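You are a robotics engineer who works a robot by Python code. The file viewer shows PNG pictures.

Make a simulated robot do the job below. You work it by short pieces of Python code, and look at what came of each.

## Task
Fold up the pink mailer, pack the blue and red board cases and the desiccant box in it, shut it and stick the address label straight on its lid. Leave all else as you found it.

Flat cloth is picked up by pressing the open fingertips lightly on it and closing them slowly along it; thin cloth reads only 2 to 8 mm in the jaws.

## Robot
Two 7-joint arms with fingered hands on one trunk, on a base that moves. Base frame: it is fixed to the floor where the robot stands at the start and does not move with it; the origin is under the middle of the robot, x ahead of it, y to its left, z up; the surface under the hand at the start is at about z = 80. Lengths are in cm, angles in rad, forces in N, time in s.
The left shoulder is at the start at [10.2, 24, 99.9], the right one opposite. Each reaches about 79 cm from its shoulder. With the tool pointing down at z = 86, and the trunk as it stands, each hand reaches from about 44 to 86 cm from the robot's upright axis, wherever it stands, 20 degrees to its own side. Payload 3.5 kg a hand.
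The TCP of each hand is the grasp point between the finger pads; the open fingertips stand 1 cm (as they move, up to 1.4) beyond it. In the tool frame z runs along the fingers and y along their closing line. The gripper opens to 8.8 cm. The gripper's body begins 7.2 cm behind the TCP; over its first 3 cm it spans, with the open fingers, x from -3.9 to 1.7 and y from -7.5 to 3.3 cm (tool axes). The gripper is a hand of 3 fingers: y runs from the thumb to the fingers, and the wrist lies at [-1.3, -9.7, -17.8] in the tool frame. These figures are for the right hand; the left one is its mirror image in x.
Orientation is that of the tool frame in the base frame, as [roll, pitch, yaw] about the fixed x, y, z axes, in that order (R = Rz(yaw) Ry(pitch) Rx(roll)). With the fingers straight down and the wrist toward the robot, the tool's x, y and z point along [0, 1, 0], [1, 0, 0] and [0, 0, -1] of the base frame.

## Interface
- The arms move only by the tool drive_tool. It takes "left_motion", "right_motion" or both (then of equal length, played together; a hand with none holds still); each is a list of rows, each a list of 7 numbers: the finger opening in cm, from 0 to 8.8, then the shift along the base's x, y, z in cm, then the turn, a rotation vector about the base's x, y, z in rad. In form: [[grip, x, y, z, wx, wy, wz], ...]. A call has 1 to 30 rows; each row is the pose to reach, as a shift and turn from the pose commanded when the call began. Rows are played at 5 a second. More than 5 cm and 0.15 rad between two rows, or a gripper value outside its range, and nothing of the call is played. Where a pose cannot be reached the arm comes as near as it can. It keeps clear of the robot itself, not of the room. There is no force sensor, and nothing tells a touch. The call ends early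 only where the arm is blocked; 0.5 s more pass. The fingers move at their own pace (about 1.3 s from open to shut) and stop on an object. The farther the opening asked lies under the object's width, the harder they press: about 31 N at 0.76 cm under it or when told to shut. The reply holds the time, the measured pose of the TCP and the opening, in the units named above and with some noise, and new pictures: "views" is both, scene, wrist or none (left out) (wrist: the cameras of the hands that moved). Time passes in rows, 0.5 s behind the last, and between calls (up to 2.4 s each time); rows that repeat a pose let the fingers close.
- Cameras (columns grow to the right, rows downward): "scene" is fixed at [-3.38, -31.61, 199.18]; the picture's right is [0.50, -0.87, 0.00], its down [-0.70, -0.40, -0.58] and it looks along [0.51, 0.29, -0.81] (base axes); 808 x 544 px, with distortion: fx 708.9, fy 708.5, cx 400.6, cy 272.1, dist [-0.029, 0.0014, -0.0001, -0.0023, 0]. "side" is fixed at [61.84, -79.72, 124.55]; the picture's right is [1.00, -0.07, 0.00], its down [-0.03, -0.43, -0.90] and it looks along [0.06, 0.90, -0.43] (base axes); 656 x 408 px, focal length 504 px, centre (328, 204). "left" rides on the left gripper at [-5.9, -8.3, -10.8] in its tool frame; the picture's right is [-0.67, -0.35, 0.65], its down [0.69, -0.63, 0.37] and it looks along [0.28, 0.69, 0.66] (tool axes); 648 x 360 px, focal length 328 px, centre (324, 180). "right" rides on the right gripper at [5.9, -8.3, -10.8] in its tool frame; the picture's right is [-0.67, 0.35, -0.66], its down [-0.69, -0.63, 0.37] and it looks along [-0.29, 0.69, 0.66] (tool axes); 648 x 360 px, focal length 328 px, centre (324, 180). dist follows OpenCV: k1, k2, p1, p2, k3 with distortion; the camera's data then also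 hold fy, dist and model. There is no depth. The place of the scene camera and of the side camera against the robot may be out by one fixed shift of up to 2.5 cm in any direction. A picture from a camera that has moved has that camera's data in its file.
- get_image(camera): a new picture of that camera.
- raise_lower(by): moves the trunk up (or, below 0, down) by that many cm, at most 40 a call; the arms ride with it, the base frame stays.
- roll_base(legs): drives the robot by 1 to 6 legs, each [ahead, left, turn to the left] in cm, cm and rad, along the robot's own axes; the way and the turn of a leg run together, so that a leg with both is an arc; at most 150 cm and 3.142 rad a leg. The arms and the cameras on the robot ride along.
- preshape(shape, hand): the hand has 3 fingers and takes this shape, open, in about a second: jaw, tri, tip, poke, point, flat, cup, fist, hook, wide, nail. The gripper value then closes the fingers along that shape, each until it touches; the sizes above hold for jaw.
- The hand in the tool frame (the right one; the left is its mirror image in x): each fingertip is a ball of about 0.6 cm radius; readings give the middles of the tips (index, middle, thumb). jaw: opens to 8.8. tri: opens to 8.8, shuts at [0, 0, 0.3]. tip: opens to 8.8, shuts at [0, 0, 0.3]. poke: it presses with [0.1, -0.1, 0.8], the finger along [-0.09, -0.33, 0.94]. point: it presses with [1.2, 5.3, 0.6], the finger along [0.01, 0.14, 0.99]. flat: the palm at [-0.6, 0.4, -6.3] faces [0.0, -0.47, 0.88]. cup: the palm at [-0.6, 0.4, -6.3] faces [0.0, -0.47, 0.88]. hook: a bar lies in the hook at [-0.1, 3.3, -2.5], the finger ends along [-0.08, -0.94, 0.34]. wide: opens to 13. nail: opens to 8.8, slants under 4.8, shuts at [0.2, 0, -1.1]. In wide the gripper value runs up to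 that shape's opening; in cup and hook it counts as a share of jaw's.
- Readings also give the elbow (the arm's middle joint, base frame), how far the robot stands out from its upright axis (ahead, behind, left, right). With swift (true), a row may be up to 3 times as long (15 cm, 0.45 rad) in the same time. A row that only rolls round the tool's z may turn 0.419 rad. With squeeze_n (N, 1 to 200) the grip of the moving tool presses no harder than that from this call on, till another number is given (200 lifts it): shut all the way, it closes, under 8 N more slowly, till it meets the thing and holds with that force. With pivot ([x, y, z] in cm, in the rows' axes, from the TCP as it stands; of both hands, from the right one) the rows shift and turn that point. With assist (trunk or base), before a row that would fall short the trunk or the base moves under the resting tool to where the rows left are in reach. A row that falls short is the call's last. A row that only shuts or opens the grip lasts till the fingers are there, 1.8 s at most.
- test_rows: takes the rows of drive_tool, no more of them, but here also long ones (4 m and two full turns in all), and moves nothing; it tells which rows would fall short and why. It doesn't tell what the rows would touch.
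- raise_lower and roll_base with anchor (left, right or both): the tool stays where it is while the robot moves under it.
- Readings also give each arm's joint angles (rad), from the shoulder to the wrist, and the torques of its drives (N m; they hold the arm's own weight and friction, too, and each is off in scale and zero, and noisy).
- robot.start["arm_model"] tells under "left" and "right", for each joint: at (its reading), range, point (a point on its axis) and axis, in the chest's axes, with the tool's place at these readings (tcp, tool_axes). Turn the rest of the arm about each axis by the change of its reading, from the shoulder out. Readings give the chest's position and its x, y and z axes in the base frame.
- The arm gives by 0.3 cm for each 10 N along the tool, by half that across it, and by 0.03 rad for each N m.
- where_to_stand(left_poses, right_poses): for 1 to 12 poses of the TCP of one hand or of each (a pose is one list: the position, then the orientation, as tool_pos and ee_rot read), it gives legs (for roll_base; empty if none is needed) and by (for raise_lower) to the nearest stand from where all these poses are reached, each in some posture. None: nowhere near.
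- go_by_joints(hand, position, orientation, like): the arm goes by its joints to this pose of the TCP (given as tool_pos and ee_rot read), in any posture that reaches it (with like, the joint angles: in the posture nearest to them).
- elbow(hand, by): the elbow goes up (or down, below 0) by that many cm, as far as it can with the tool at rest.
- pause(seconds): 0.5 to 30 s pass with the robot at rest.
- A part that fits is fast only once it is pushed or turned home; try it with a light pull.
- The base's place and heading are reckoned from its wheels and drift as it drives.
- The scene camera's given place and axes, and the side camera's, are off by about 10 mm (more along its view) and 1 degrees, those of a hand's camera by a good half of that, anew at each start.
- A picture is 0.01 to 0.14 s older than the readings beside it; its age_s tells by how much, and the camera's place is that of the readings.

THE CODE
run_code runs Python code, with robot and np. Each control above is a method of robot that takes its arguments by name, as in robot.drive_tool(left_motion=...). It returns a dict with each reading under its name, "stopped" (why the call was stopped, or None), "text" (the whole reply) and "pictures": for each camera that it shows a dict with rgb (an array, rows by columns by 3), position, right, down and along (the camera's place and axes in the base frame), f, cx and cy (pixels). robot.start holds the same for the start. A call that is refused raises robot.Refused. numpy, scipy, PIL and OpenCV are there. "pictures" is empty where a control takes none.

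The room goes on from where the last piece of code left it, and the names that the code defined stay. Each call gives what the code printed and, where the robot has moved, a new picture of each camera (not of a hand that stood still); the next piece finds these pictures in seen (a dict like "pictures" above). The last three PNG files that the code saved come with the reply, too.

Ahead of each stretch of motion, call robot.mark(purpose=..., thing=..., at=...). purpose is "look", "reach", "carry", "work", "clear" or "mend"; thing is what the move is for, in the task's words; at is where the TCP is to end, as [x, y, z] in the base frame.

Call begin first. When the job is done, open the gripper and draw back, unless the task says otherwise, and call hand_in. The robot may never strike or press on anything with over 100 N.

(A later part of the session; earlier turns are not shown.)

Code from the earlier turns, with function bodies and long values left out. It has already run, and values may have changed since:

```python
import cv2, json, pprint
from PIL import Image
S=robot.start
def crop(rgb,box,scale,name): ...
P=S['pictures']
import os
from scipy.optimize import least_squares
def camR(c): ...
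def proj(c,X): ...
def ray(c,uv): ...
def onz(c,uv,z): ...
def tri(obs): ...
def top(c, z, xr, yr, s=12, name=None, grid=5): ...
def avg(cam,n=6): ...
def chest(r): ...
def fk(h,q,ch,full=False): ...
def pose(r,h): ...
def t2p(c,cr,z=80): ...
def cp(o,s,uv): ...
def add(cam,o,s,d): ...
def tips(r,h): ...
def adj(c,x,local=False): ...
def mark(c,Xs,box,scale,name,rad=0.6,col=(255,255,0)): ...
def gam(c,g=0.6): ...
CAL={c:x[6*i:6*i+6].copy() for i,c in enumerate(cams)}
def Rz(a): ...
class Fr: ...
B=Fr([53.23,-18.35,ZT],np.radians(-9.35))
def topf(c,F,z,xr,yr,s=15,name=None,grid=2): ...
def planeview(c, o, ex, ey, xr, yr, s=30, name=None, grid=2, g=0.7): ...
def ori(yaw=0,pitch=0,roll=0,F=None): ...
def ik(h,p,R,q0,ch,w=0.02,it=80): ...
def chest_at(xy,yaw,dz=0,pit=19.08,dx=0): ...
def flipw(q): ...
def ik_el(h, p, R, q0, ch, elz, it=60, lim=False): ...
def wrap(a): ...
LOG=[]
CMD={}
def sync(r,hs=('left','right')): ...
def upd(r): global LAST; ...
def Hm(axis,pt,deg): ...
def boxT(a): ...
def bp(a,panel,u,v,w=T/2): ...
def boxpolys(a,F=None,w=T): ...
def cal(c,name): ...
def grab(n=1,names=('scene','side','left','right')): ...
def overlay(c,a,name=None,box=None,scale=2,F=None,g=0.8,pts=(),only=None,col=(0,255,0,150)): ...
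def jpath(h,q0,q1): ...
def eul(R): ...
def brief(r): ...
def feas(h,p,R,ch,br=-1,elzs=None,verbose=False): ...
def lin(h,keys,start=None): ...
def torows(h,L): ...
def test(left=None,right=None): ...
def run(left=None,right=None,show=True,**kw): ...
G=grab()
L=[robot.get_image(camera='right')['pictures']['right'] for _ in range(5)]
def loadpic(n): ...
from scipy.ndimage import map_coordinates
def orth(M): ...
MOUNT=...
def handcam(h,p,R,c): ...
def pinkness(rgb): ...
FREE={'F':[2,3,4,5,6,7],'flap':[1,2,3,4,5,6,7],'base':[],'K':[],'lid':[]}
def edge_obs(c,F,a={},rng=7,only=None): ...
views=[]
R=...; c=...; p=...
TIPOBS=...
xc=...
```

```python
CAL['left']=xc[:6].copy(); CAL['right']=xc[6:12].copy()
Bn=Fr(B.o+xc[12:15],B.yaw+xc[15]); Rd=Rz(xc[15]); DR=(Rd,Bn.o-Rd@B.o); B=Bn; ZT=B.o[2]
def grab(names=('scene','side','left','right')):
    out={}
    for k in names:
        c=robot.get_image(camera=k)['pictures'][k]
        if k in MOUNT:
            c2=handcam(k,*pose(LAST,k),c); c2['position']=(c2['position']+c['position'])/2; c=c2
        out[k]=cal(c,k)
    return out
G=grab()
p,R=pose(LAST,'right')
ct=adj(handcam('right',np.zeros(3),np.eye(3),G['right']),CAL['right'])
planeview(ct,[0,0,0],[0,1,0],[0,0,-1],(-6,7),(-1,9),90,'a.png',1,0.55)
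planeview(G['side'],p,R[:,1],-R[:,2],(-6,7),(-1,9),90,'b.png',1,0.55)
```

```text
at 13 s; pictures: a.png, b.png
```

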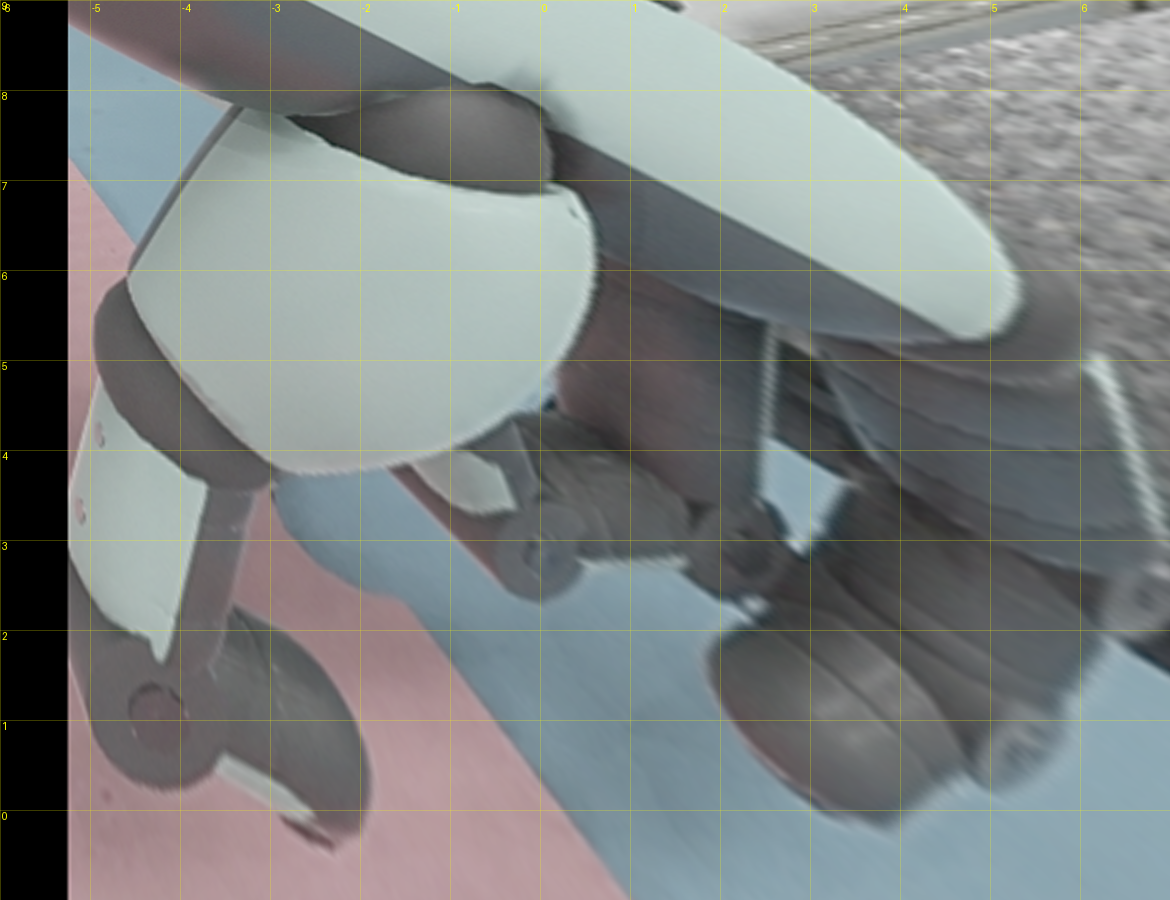

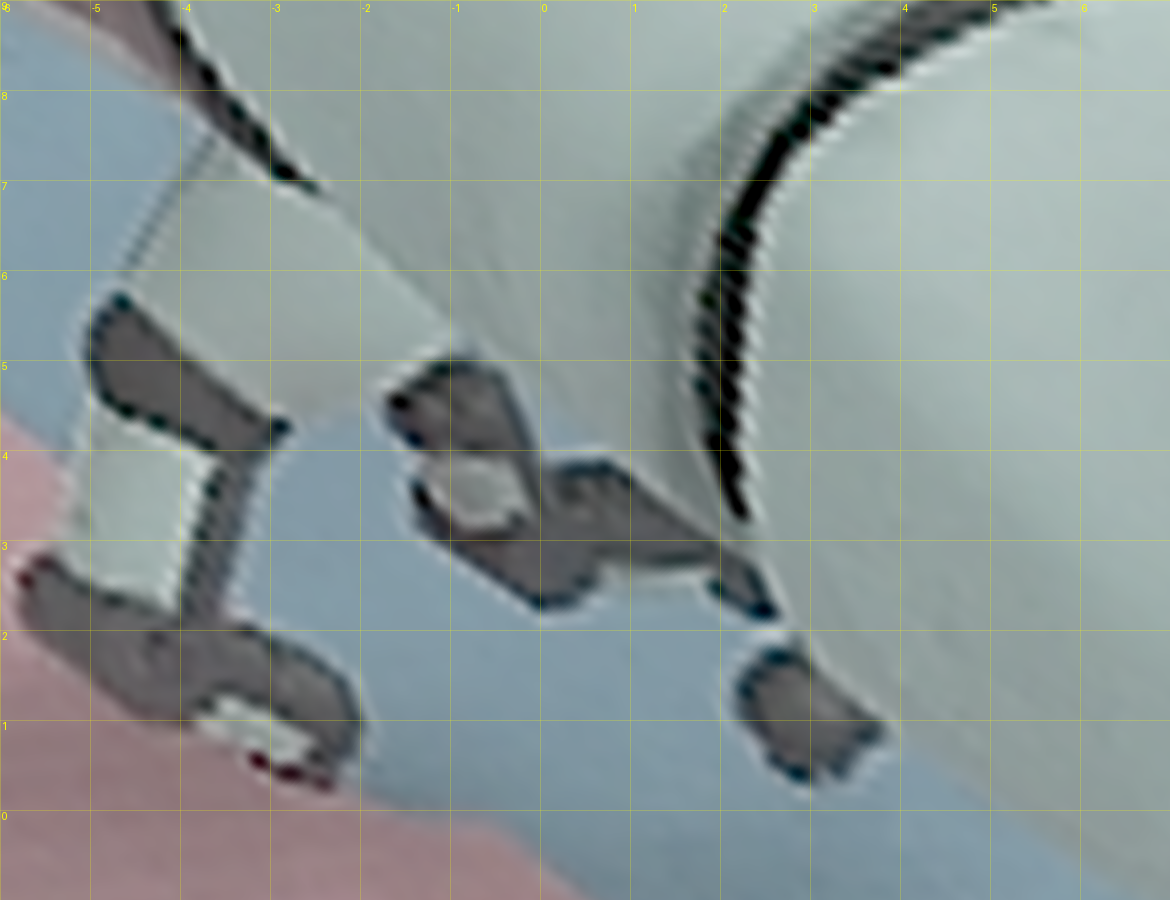

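```python
IDXN=np.array([-0.01,2.73,-1.07])
def at(tipw,R,off): return np.asarray(tipw)-R@np.asarray(off)
robot.mark(purpose='work',thing='pink mailer, front wall',at=B.w((-14,-5,0.1)).tolist())
RR=ori(178,-10)
Lp=lin('left',[(3,B.w((0,12.5,1.0)),None,None),(2,B.w((0,12.5,0.68)),None,None)])
Rp=lin('right',[(3,at(B.w((-16.8,-4.7,1.0)),RR,IDXN),RR,None),(2,at(B.w((-16.7,-4.7,0.55)),RR,IDXN),RR,None)])
r=run(Lp,Rp)
G=grab(); tp=list(tips(LAST,'left'))+list(tips(LAST,'right'))
overlay(G['right'],{},'a.png',(280,130,440,290),7,pts=tp,g=0.6)
```

```text
NOTE ["left joints allow a turn about the tool's z of: [1.222, -2.094]", "right joints allow a turn about the tool's z of: [1.92, -2.967]"]
t 14.5 stopped None
left jaw tcp [ 0.04 12.6   1.11] err(B) [0.04 0.1  0.43] rot [-0.78 -0.37  0.09] open 8.66
   tips [[0.46, 7.64, 1.0], [1.73, 7.9, 0.89], [-0.82, 17.45, 0.95]] tool [[-0.46, 4.95, 0.18], [0.83, 4.92, 0.3], [0.01, -4.93, 0.09]]
   q [1.422, 1.164, -1.005, 1.843, 2.105, -1.176, -0.169] tau [7.95, 4.22, 3.93, 0.3, -0.06, -0.3, -0.03] elb [41.53, 28.42, 98.45]
right nail tcp [-13.87  -4.78  -0.02] err(B) [-0.05  0.03  0.01] rot [ 0.06  0.17 -0.05] open 4.31
   tips [[-16.74, -4.67, 0.57], [-14.25, -3.89, 3.87], [-11.21, -4.96, 1.53]] tool [[-0.01, 2.73, -1.07], [-0.88, -0.26, -3.9], [0.08, -2.89, -1.07]]
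   q [1.571, 0.702, -1.077, 1.915, 2.632, -2.128, -0.796] tau [11.6, 3.11, 6.26, -0.17, 0.23, 0.06, 0.0] elb [35.6, -48.05, 95.64]
at 15 s; pictures: scene, right, left, side, a.png
```

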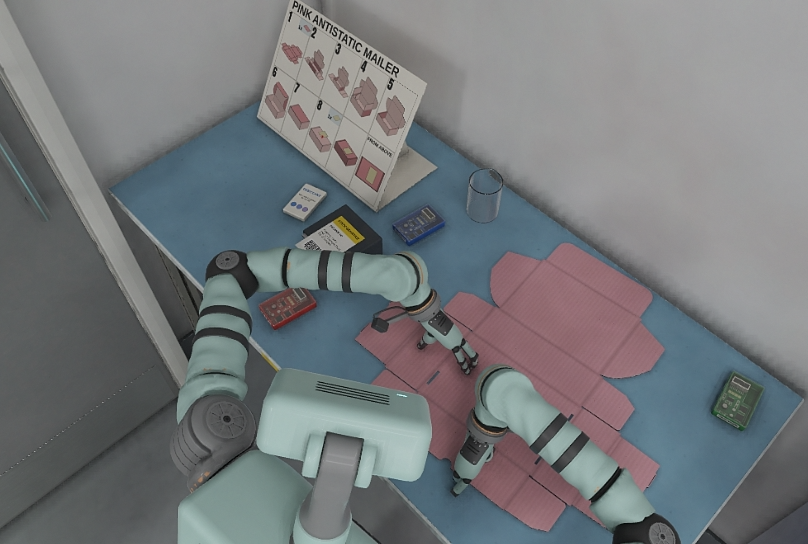

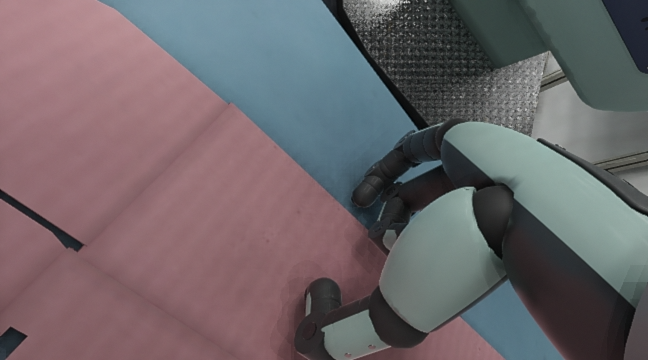

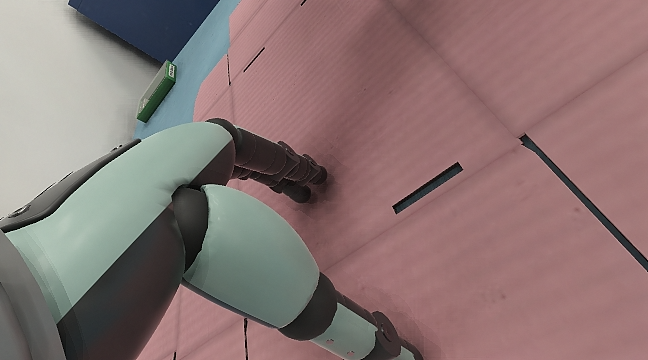

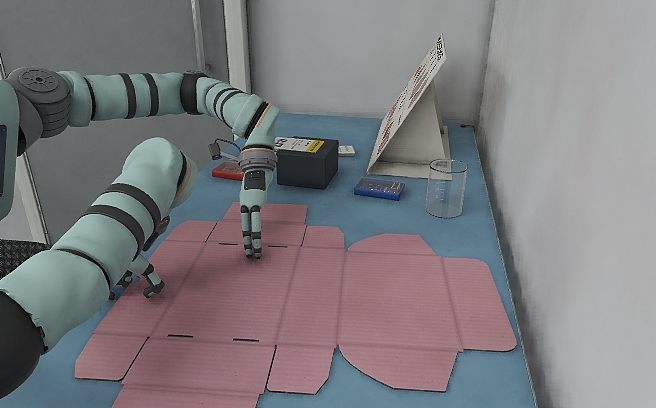

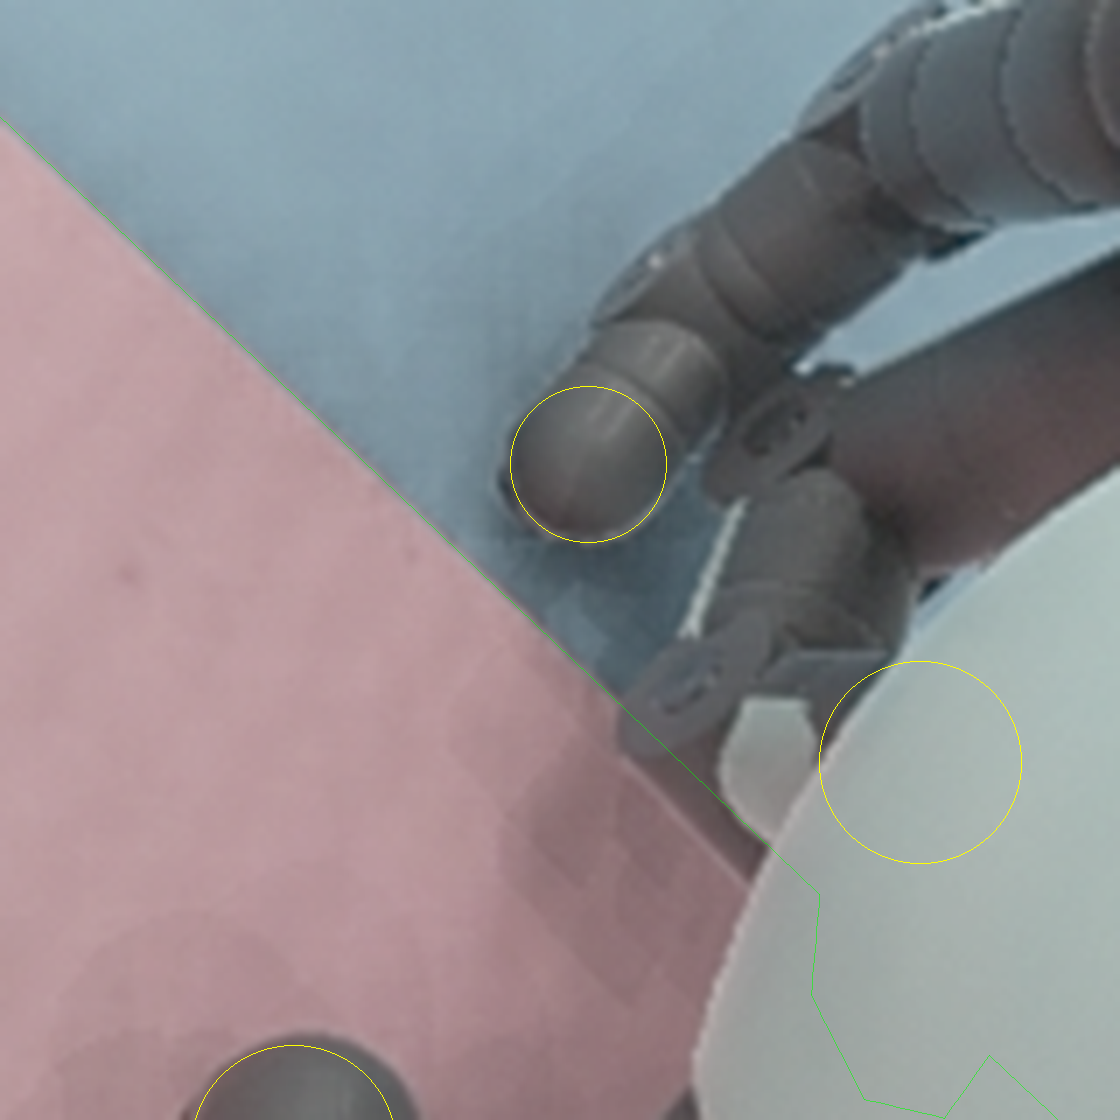

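```python
Rp=lin('right',[(2,at(B.w((-16.55,-4.7,0.3)),RR,IDXN),RR,None)])
r=run(None,Rp)
```

```text
NOTE ["right joints allow a turn about the tool's z of: [1.92, -2.967]"]
t 15.3 stopped None
left jaw tcp [ 0.04 12.63  1.13] err(B) [0.04 0.13 0.45] rot [-0.9  -0.39  0.09] open 8.77
   tips [[0.46, 7.67, 1.03], [1.72, 7.93, 0.92], [-0.82, 17.48, 0.96]] tool [[-0.46, 4.95, 0.18], [0.83, 4.92, 0.3], [0.01, -4.93, 0.09]]
   q [1.421, 1.164, -1.004, 1.841, 2.105, -1.175, -0.173] tau [7.88, 3.91, 3.45, 0.59, -0.06, -0.33, 0.0] elb [41.53, 28.42, 98.45]
right nail tcp [-13.97  -4.7   -0.12] err(B) [-0.29  0.11  0.16] rot [-0.1   0.34 -0.17] open 4.33
   tips [[-16.91, -4.53, 0.5], [-14.33, -3.8, 3.77], [-11.3, -4.88, 1.42]] tool [[-0.06, 2.8, -1.1], [-0.88, -0.26, -3.9], [0.08, -2.89, -1.07]]
   q [1.567, 0.7, -1.077, 1.909, 2.634, -2.129, -0.801] tau [11.07, 3.73, 5.06, -0.69, -0.31, -0.33, -0.14] elb [35.6, -47.81, 95.62]
at 15 s; pictures: scene, side
```

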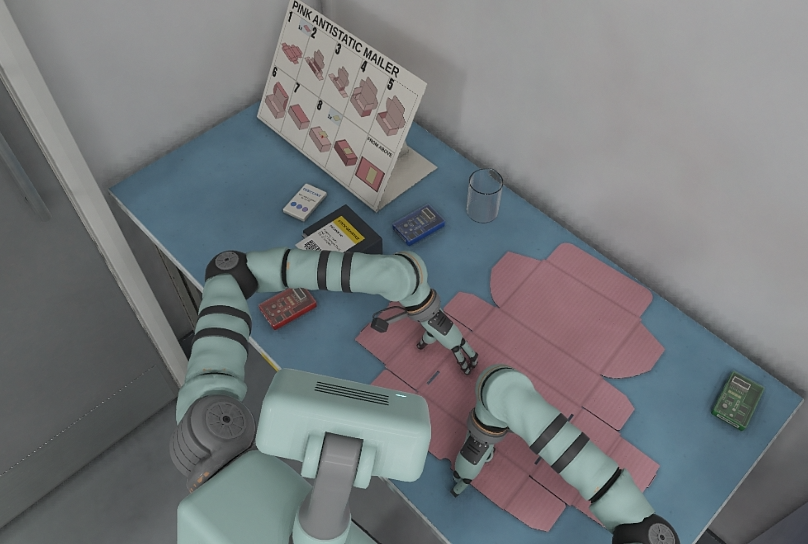

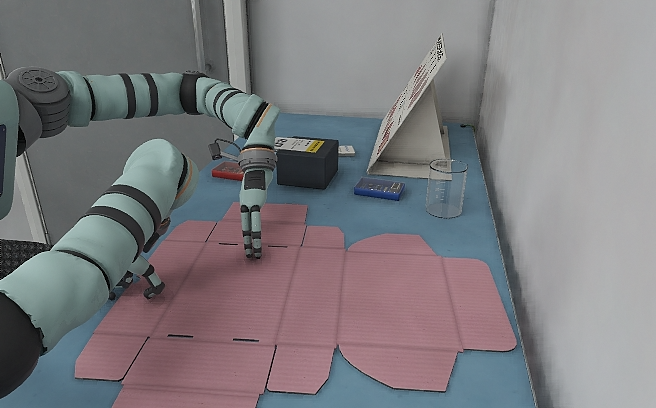

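```python
Rp=lin('right',[(4,at(B.w((-15.2,-4.7,0.33)),RR,IDXN),RR,None)])
r=run(None,Rp)
G=grab(); tp=list(tips(LAST,'left'))+list(tips(LAST,'right'))
overlay(G['right'],{},'a.png',(160,80,440,290),5,pts=tp,g=0.6)
overlay(G['side'],{},'b.png',(60,200,300,400),5,g=0.7)
```

```text
NOTE ["right joints allow a turn about the tool's z of: [2.094, -2.967]"]
t 16.6 stopped None
left jaw tcp [ 0.05 12.57  1.07] err(B) [0.05 0.07 0.39] rot [-0.78 -0.37  0.09] open 8.78
   tips [[0.47, 7.61, 0.96], [1.93, 7.53, 0.83], [-0.81, 17.42, 0.91]] tool [[-0.46, 4.95, 0.18], [0.96, 5.29, 0.32], [0.01, -4.93, 0.09]]
   q [1.422, 1.162, -1.005, 1.841, 2.105, -1.176, -0.173] tau [9.46, 3.98, 3.9, 0.68, -0.03, -0.38, 0.05] elb [41.53, 28.42, 98.45]
right nail tcp [-12.45  -4.81   0.03] err(B) [-0.12 -0.    0.28] rot [ 0.08  0.51 -0.11] open 4.53
   tips [[-15.64, -4.65, 0.63], [-12.8, -3.92, 3.92], [-9.78, -4.99, 1.56]] tool [[-0.04, 3.05, -1.12], [-0.88, -0.26, -3.9], [0.08, -2.89, -1.07]]
   q [1.581, 0.698, -1.08, 1.857, 2.653, -2.15, -0.833] tau [10.99, 4.84, 5.56, -0.97, -1.3, -0.7, -0.12] elb [35.73, -47.73, 95.74]
at 17 s; pictures: scene, right, side, a.png, b.png
```

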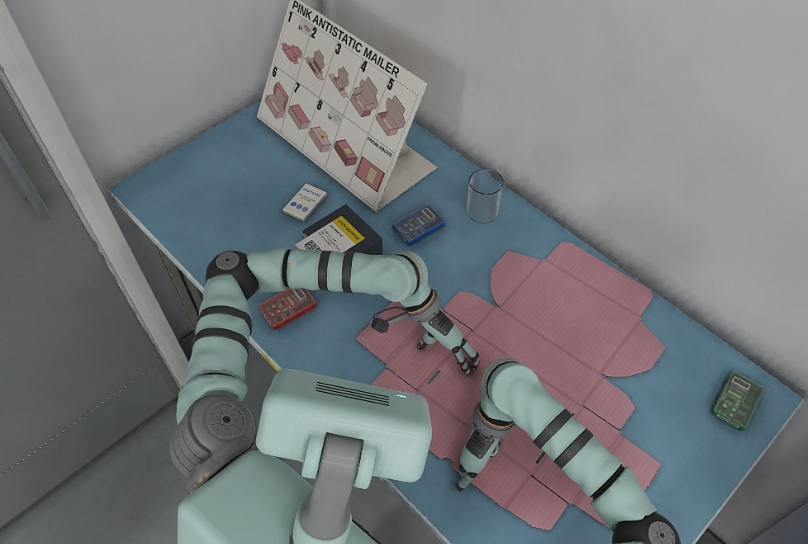

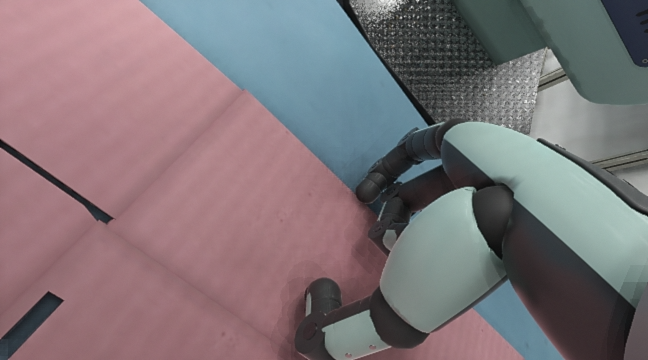

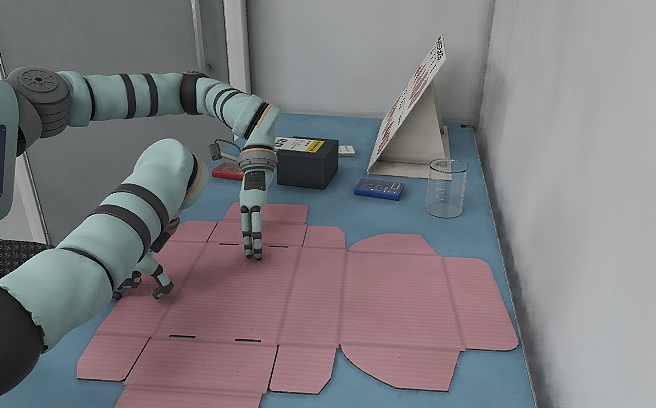

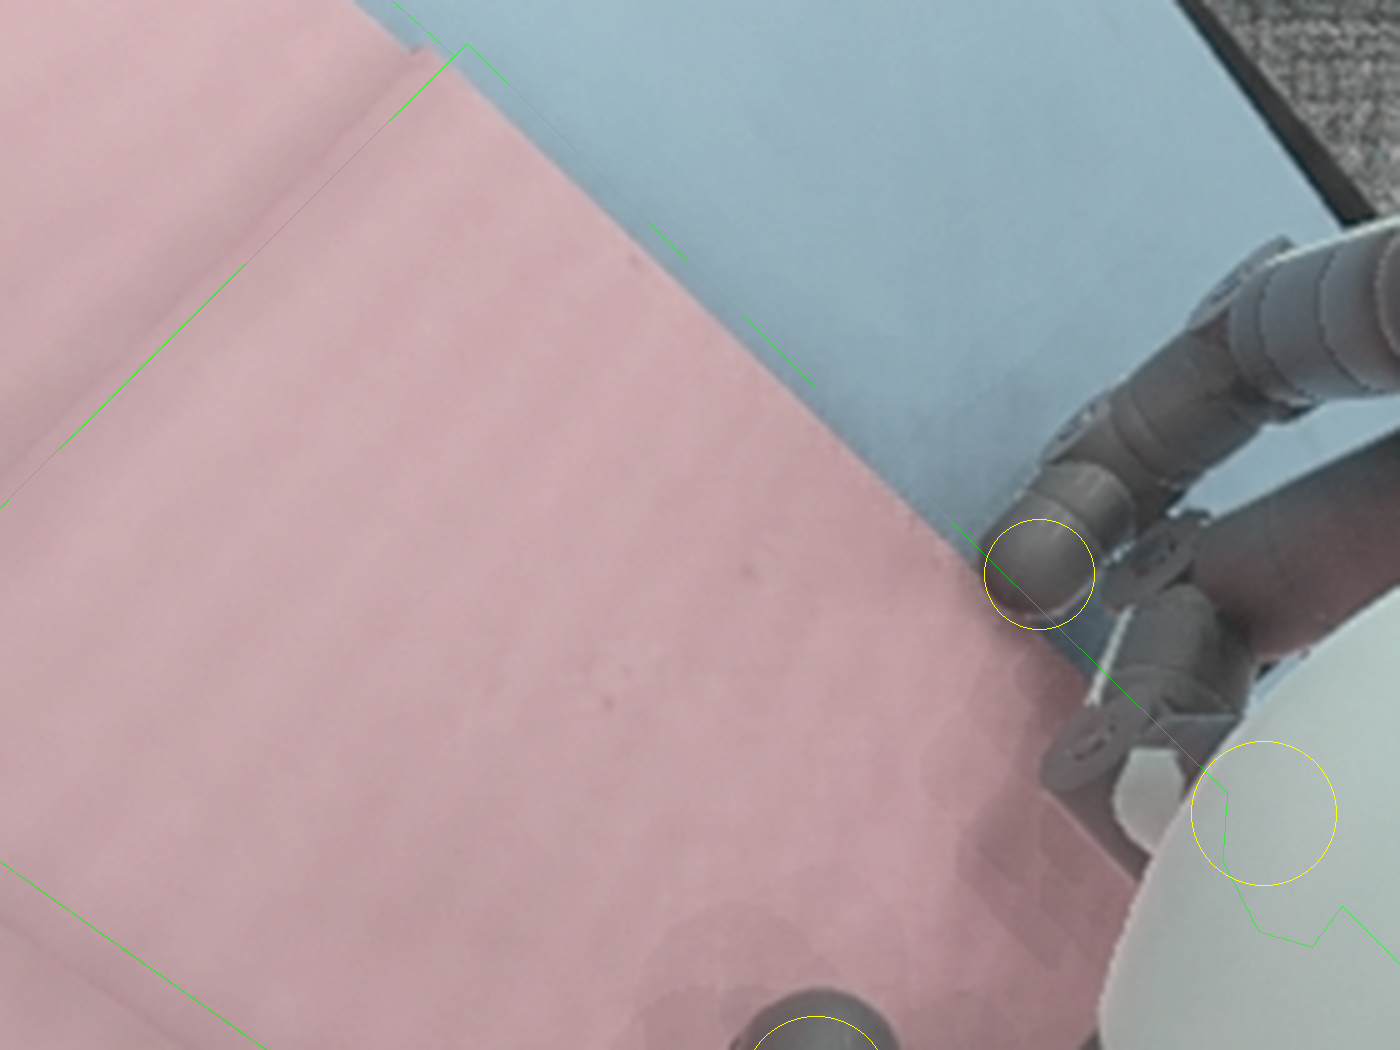

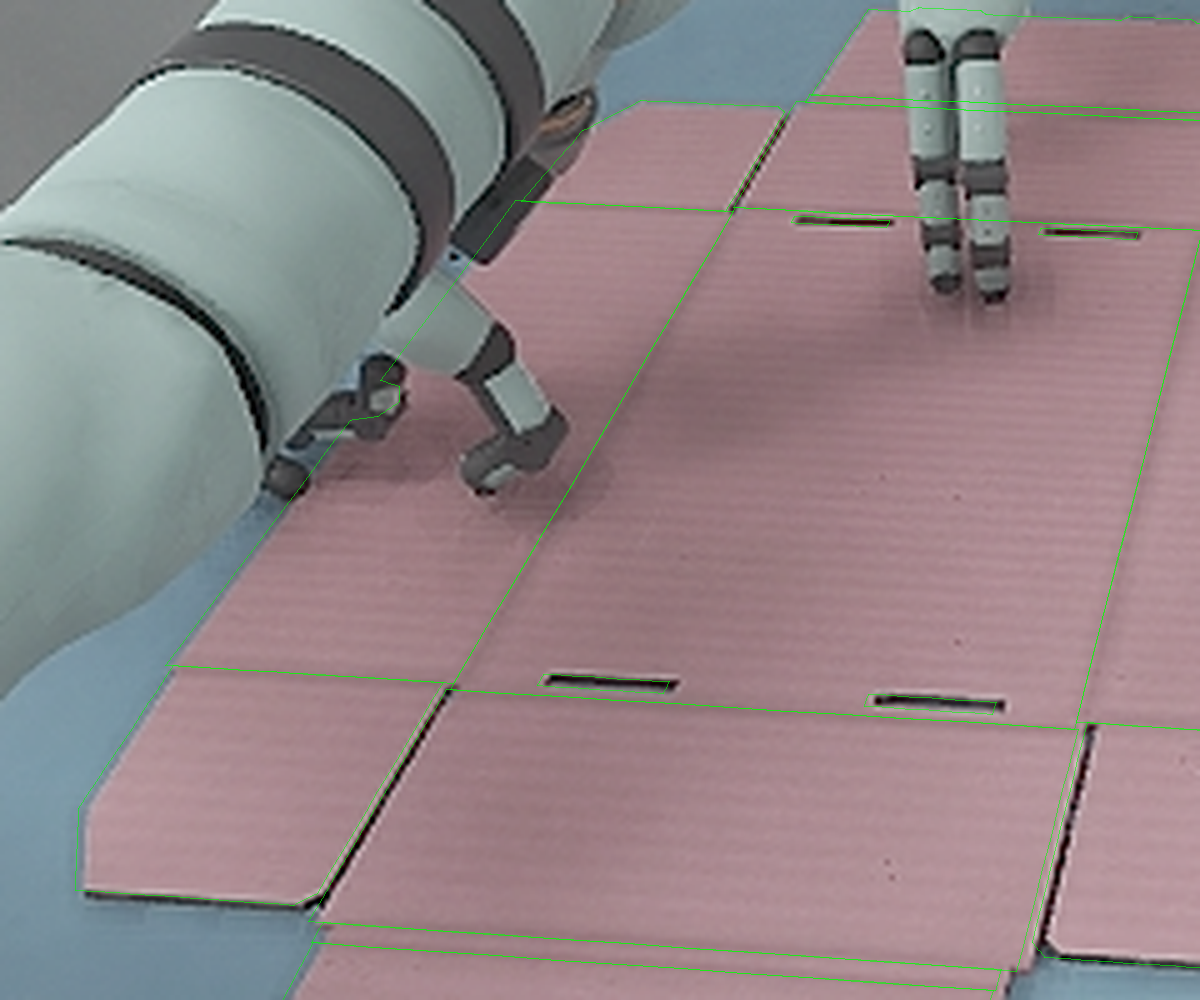

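```python
Rp=[]
for th in (2.5,5,8,12,17,22):
    t=np.radians(th); Rp.append((at(B.w((-7.85-7.38*np.cos(t),-4.7,0.4+7.6*np.sin(t))),RR,IDXN),RR,4.5))
r=run(None,Rp)
G=grab(); tp=list(tips(LAST,'left'))+list(tips(LAST,'right'))
overlay(G['right'],{},'a.png',(160,80,440,290),5,pts=tp,g=0.6)
overlay(G['side'],{},'b.png',(60,200,300,400),5,g=0.7)
```

```text
NOTE ["right joints allow a turn about the tool's z of: [2.094, -2.967]"]
t 18.2 stopped None
left jaw tcp [ 0.22 12.28  0.96] err(B) [ 0.22 -0.22  0.28] rot [-0.9  -0.39  0.21] open 8.78
   tips [[0.66, 7.33, 0.86], [1.99, 7.39, 0.75], [-0.64, 17.13, 0.79]] tool [[-0.46, 4.95, 0.18], [0.86, 5.12, 0.3], [0.01, -4.93, 0.09]]
   q [1.424, 1.164, -1.005, 1.845, 2.101, -1.173, -0.168] tau [7.38, 5.34, 3.27, 0.82, 0.06, -1.11, -0.04] elb [41.53, 28.42, 98.45]
right nail tcp [-11.98  -4.87   2.67] err(B) [-0.16 -0.06  0.  ] rot [ 0.    0.11 -0.17] open 4.28
   tips [[-14.95, -4.85, 3.26], [-12.36, -3.97, 6.56], [-9.33, -5.05, 4.22]] tool [[0.1, 2.82, -1.09], [-0.88, -0.26, -3.9], [0.08, -2.89, -1.07]]
   q [1.655, 0.721, -1.08, 1.847, 2.728, -2.162, -0.82] tau [12.83, 4.11, 6.45, -0.33, 0.33, 0.09, -0.04] elb [36.19, -47.91, 98.31]
at 18 s; pictures: scene, right, side, a.png, b.png
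```

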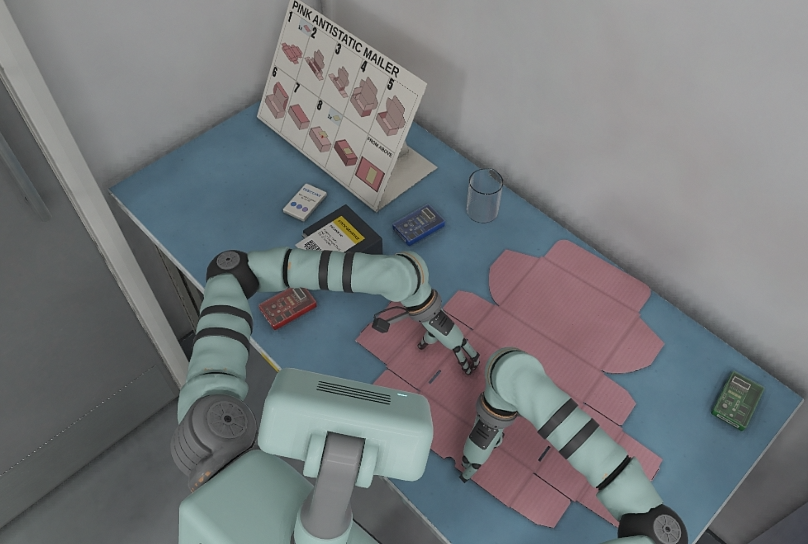

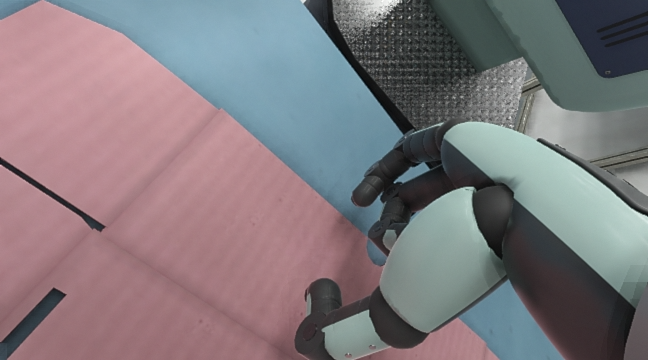

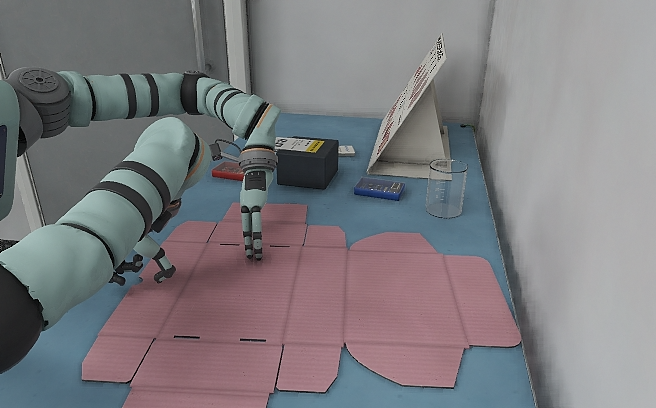

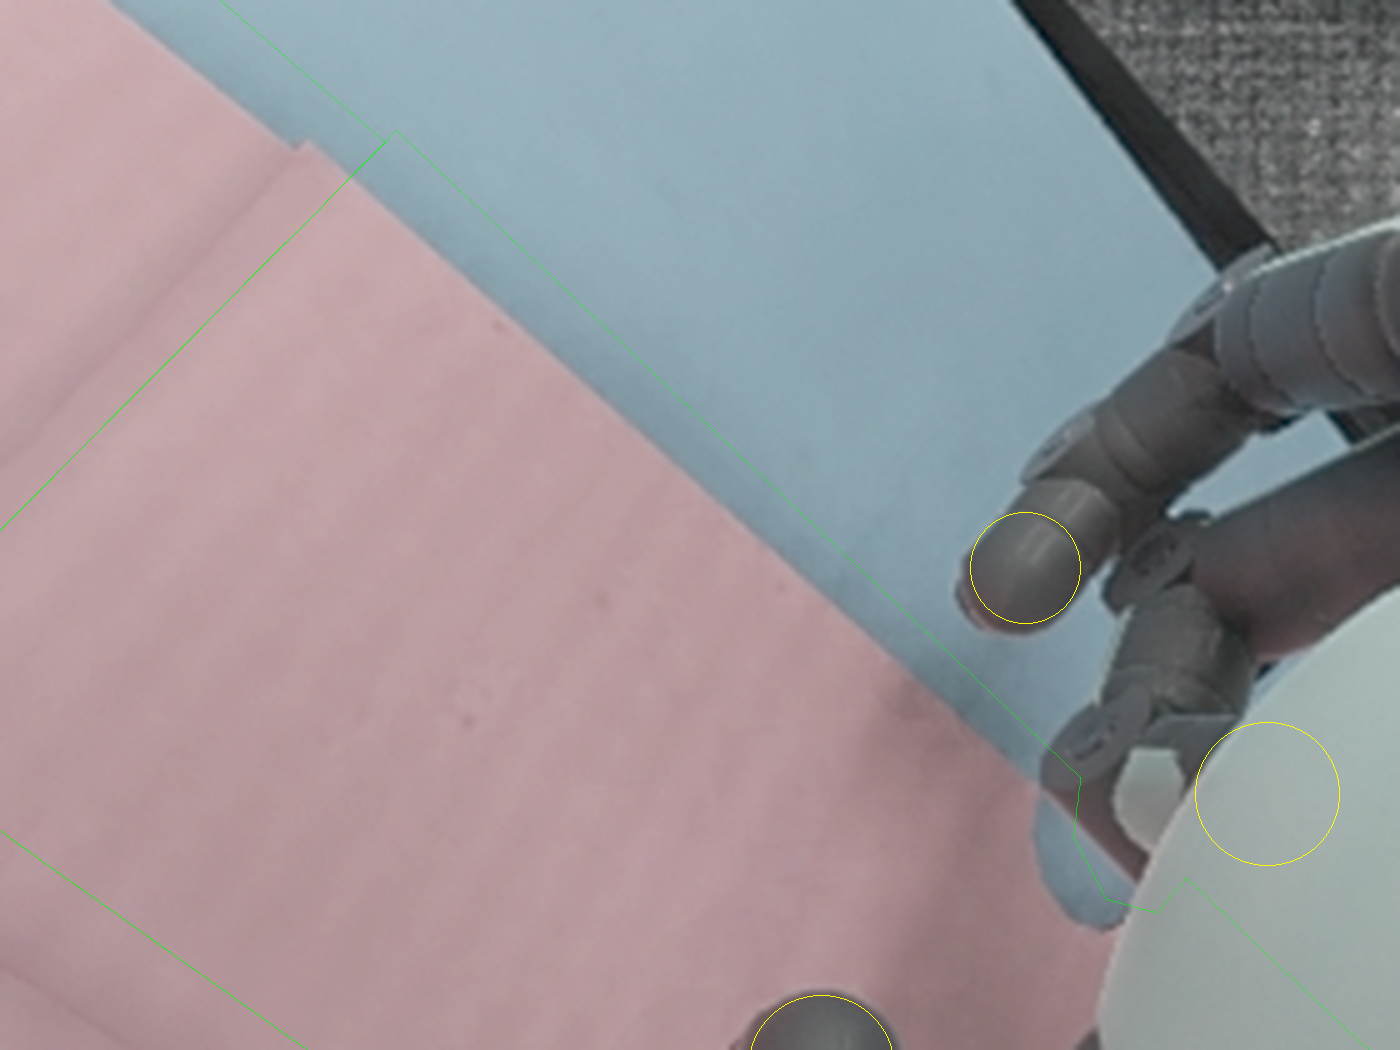

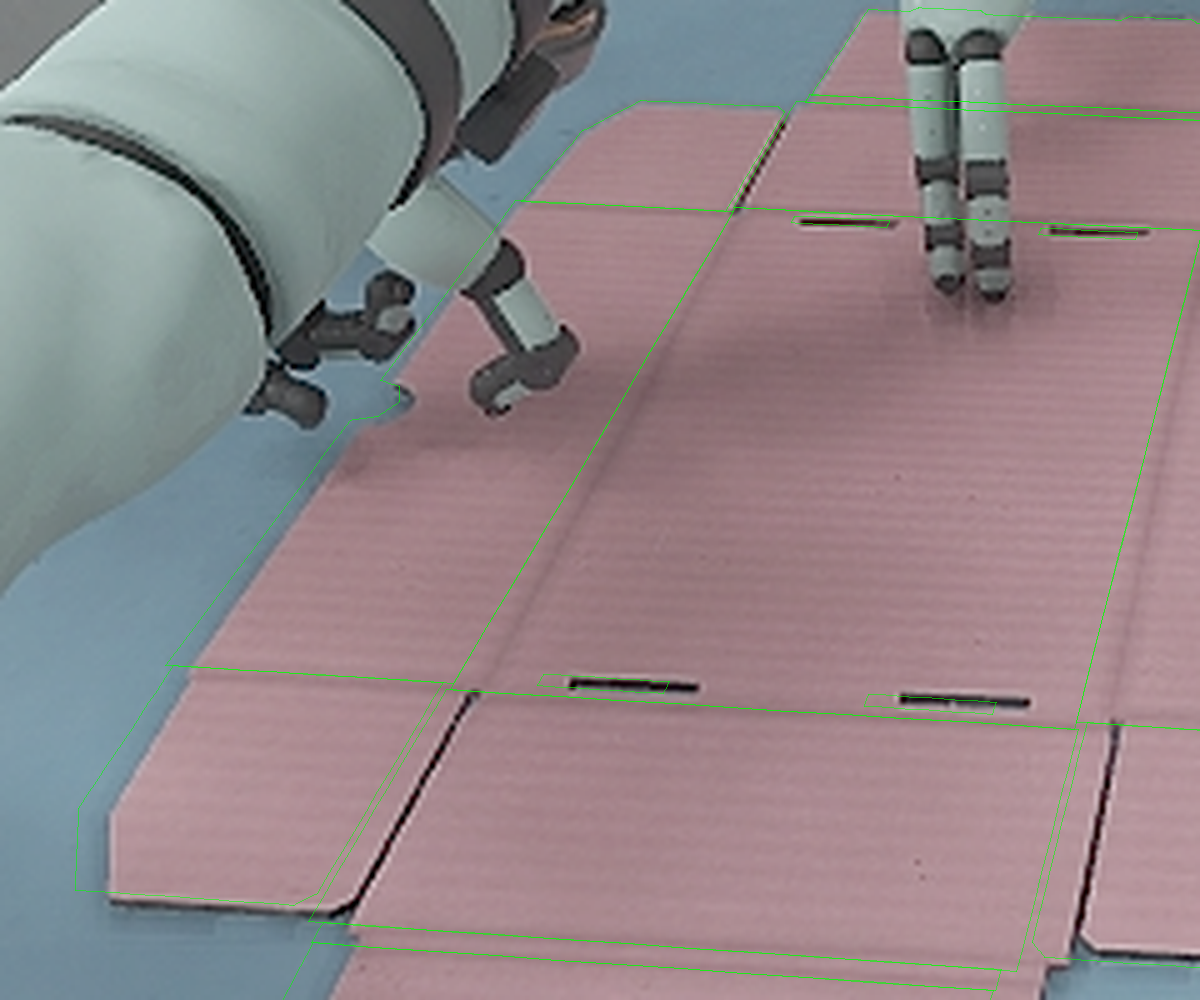

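```python
def force(h,r,r0,tip=None):
    p,R,pts,axs=fk(h,r[h+'_joint angles'],chest(r),True)
    X=p if tip is None else p+R@np.array(r[h+'_fingertips'][tip])
    J=np.cross(axs,(X-pts)/100); dt=np.array(r[h+'_joint torques'])-np.array(r0[h+'_joint torques'])
    W=1/np.array([0.6,0.6,0.5,0.5,0.1,0.1,0.06])
    F=np.linalg.lstsq(J*W[:,None],-dt*W,rcond=None)[0]
    return F@B.R
for i in range(5,9): print(i,'R',force('right',LOG[i],LOG[5],0),'L',force('left',LOG[i],LOG[4],1))
def fitbox(G,a={},free=(),use=('side','scene','left','right'),F0=None,only=None,rngs=(9,5,4),fixpose=False):
    F0=F0 or B; x=np.r_[0,0,0,[a.get(k,0) for k in free]].astype(float)
    def mk(x): return Fr(F0.o+[x[0],x[1],0],F0.yaw+x[2]/57.3),{**a,**dict(zip(free,x[3:]))}
    for rng in rngs:
        F,aa=mk(x); EO=[]
        for n in use:
            for k in FREE:
                if only and k not in only: continue
                E=edge_obs(G[n],F,aa,rng=rng if n in MOUNT else min(rng,6),only=[k])
                if E:
                    Mi=np.linalg.inv(boxT(aa)[k]); EO.append((n,k,np.array([Mi@np.r_[e[0],1] for e in E]),np.array([e[1] for e in E]),np.array([e[2] for e in E])))
        def res(x):
            F,aa=mk(x); M=boxT(aa); out=[]
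            for n,k,Xl,uv,nr in EO: out+=list(((proj(G[n],F.w((Xl@M[k].T)[:,:3]))-uv)*nr).sum(1)/(2.5 if n in MOUNT else 0.7))
            return np.r_[out,x[:3]/(0.001 if fixpose else 3),(x[3:]-[a.get(k,0) for k in free])/30]
        sol=least_squares(res,x,loss='soft_l1'); x=sol.x
    F,aa=mk(x); print('n',len(sol.fun),'rms %.2f'%np.sqrt(np.mean(sol.fun**2)),'shift',x[:3],{k:round(float(aa[k]),1) for k in free})
    return F,aa
B0=B
Bn,aa=fitbox(G,{},('F',))
overlay(G['side'],aa,'b.png',(60,190,540,408),3,F=Bn)
# the index nail in the hand camera
crop(gam(avg('right')[0],0.5)['rgb'],(340,165,400,220),18,'a.png')
```

```text
5 R [0. 0. 0.] L [-0.55  2.91  8.56]
6 R [-1.21  0.56  3.63] L [-0.54  3.57  9.48]
7 R [-5.47 -0.63  5.32] L [-0.09  2.29  7.57]
8 R [-0.77  0.47 -2.66] L [ 2.91 -1.46  7.88]
n 296 rms 0.42 shift [ 0.59 -0.08  1.41] {'F': 0.9}
at 18 s; pictures: b.png, a.png
```

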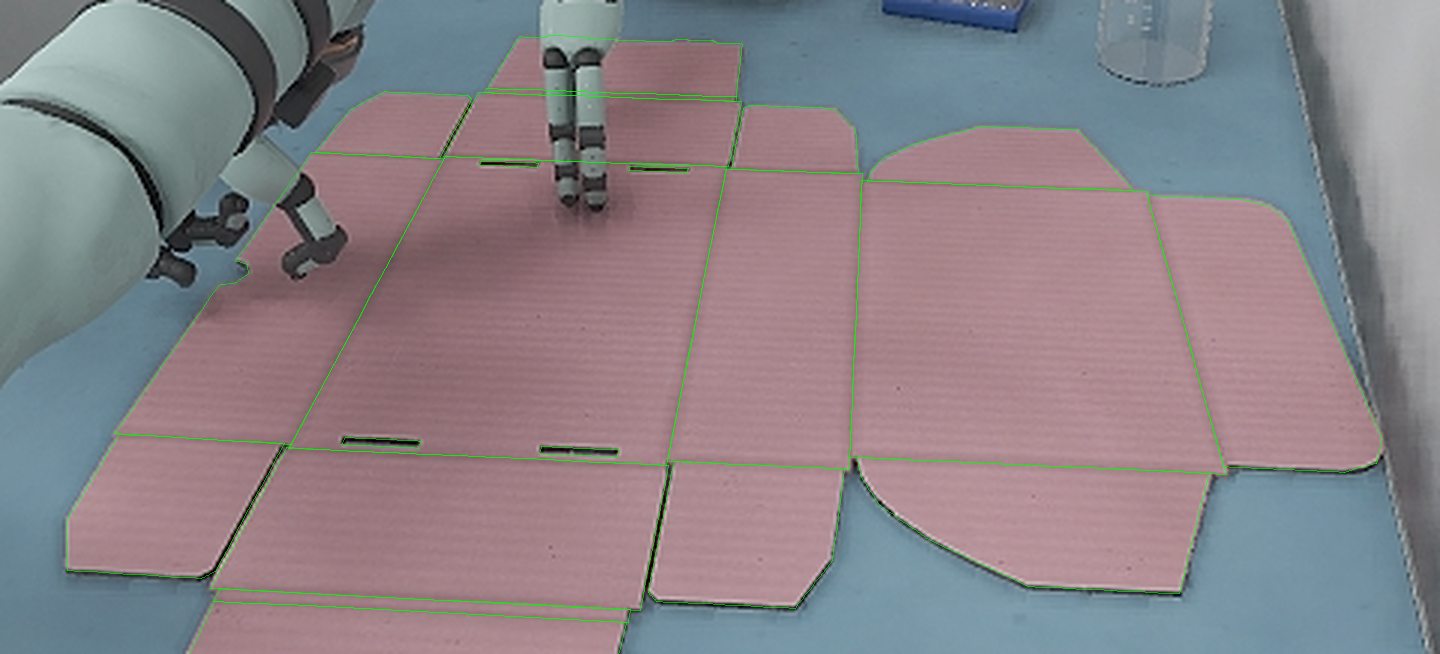

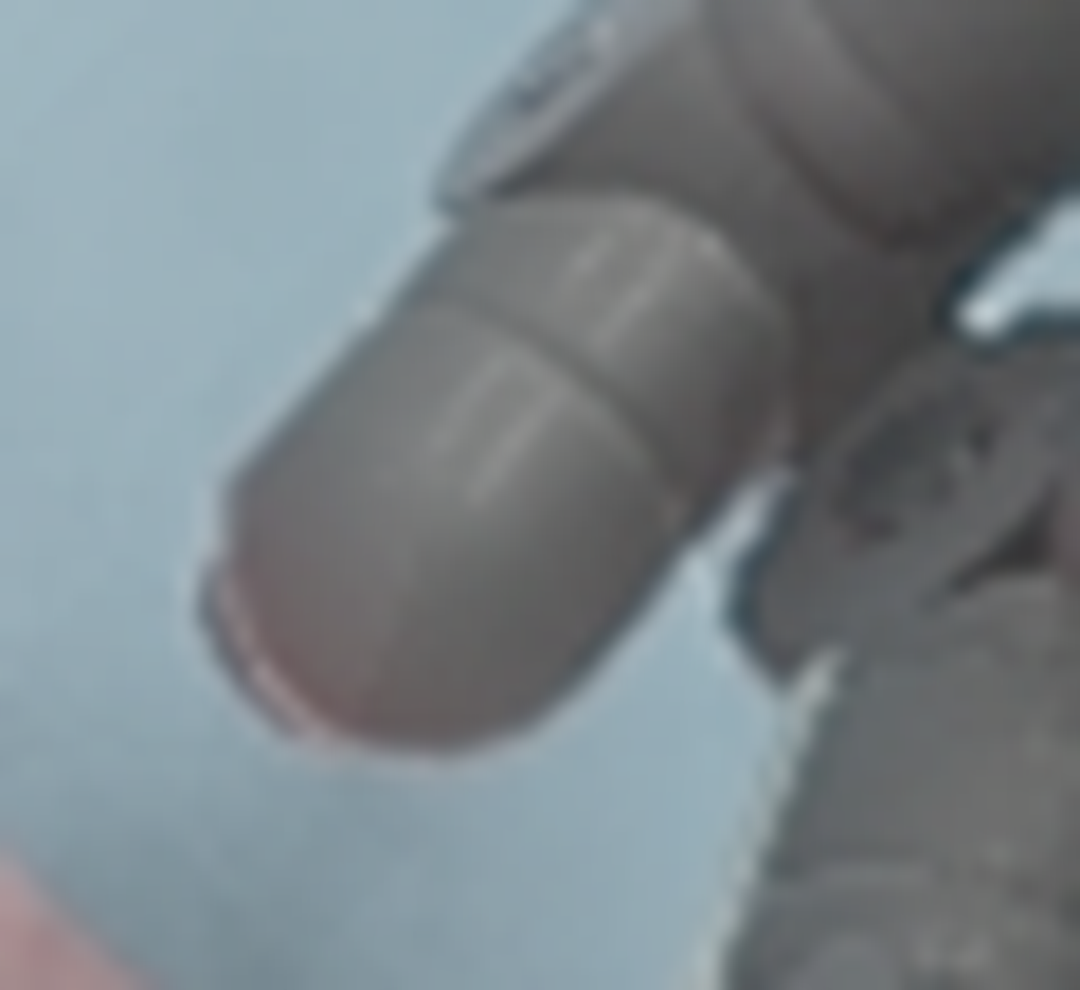

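```python
B=Bn
robot.mark(purpose='mend',thing='pink mailer, front wall',at=B.w((-13.5,8.5,0)).tolist())
RR=ori(152,-14); V=9.5
Lp=lin('left',[(3,CMD['left'][0]-[0,0,0.25],None,None)])
Rp=lin('right',[(4,at(B.w((-16.7,V-1,2.0)),RR,IDXN),RR,None),(2,at(B.w((-16.7,V,0.8)),RR,IDXN),RR,None),(2,at(B.w((-16.5,V,0.15)),RR,IDXN),RR,None),(4,at(B.w((-14.9,V,0.15)),RR,IDXN),RR,None)])
test(Lp,Rp)
r=run(Lp,Rp)
print(force('right',LAST,LOG[8],0),force('left',LAST,LOG[4],1))
G=grab(); tp=list(tips(LAST,'left'))+list(tips(LAST,'right'))
overlay(G['right'],{},'a.png',(260,120,440,270),7,pts=tp,g=0.6)
overlay(G['side'],{},'b.png',(60,200,300,400),5,g=0.7)
```

```text
every row is in reach
left fingertips at the last pose, as now bent (base frame): [[54.7, -11.2, 80.3], [56.1, -11.5, 80.2], [55.1, -1.3, 80.4]]
right fingertips at the last pose, as now bent (base frame): [[40.2, -7.2, 80.3], [42.6, -7.9, 83.7], [44.7, -10.4, 81.6]]
NOTE ["left joints allow a turn about the tool's z of: [1.222, -1.047]", "right joints allow a turn about the tool's z of: [2.618, -0.873]"]
t 21.0 stopped None
left jaw tcp [-0.2 12.3  1.1] err(B) [ 0.08 -0.19  0.67] rot [-1.14 -0.7   0.26] open 8.26
   tips [[0.11, 7.34, 1.02], [1.52, 7.57, 0.91], [-1.03, 17.27, 0.88]] tool [[-0.46, 4.95, 0.18], [0.96, 4.94, 0.31], [-0.05, -5.04, 0.11]]
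   q [1.421, 1.166, -1.0, 1.845, 2.101, -1.168, -0.171] tau [5.84, 4.52, 1.57, 1.02, -0.02, -1.49, -0.03] elb [41.43, 28.19, 98.1]
right nail tcp [-12.69   8.16   0.23] err(B) [-0.36  0.04  0.46] rot [0.24 0.7  0.24] open 4.57
   tips [[-15.82, 9.65, 0.4], [-12.85, 9.25, 4.09], [-10.46, 6.9, 1.94]] tool [[0.14, 3.33, -0.96], [-0.88, -0.26, -3.9], [0.08, -2.89, -1.07]]
   q [1.702, 0.38, -1.114, 1.604, 2.37, -1.883, -0.52] tau [11.36, 6.2, 4.26, -3.07, -2.63, -1.26, -0.2] elb [38.97, -37.83, 96.15]
[-10.29  -2.25  10.72] [ 3.18 -0.45 11.92]
at 21 s; pictures: scene, right, left, side, a.png, b.png
```

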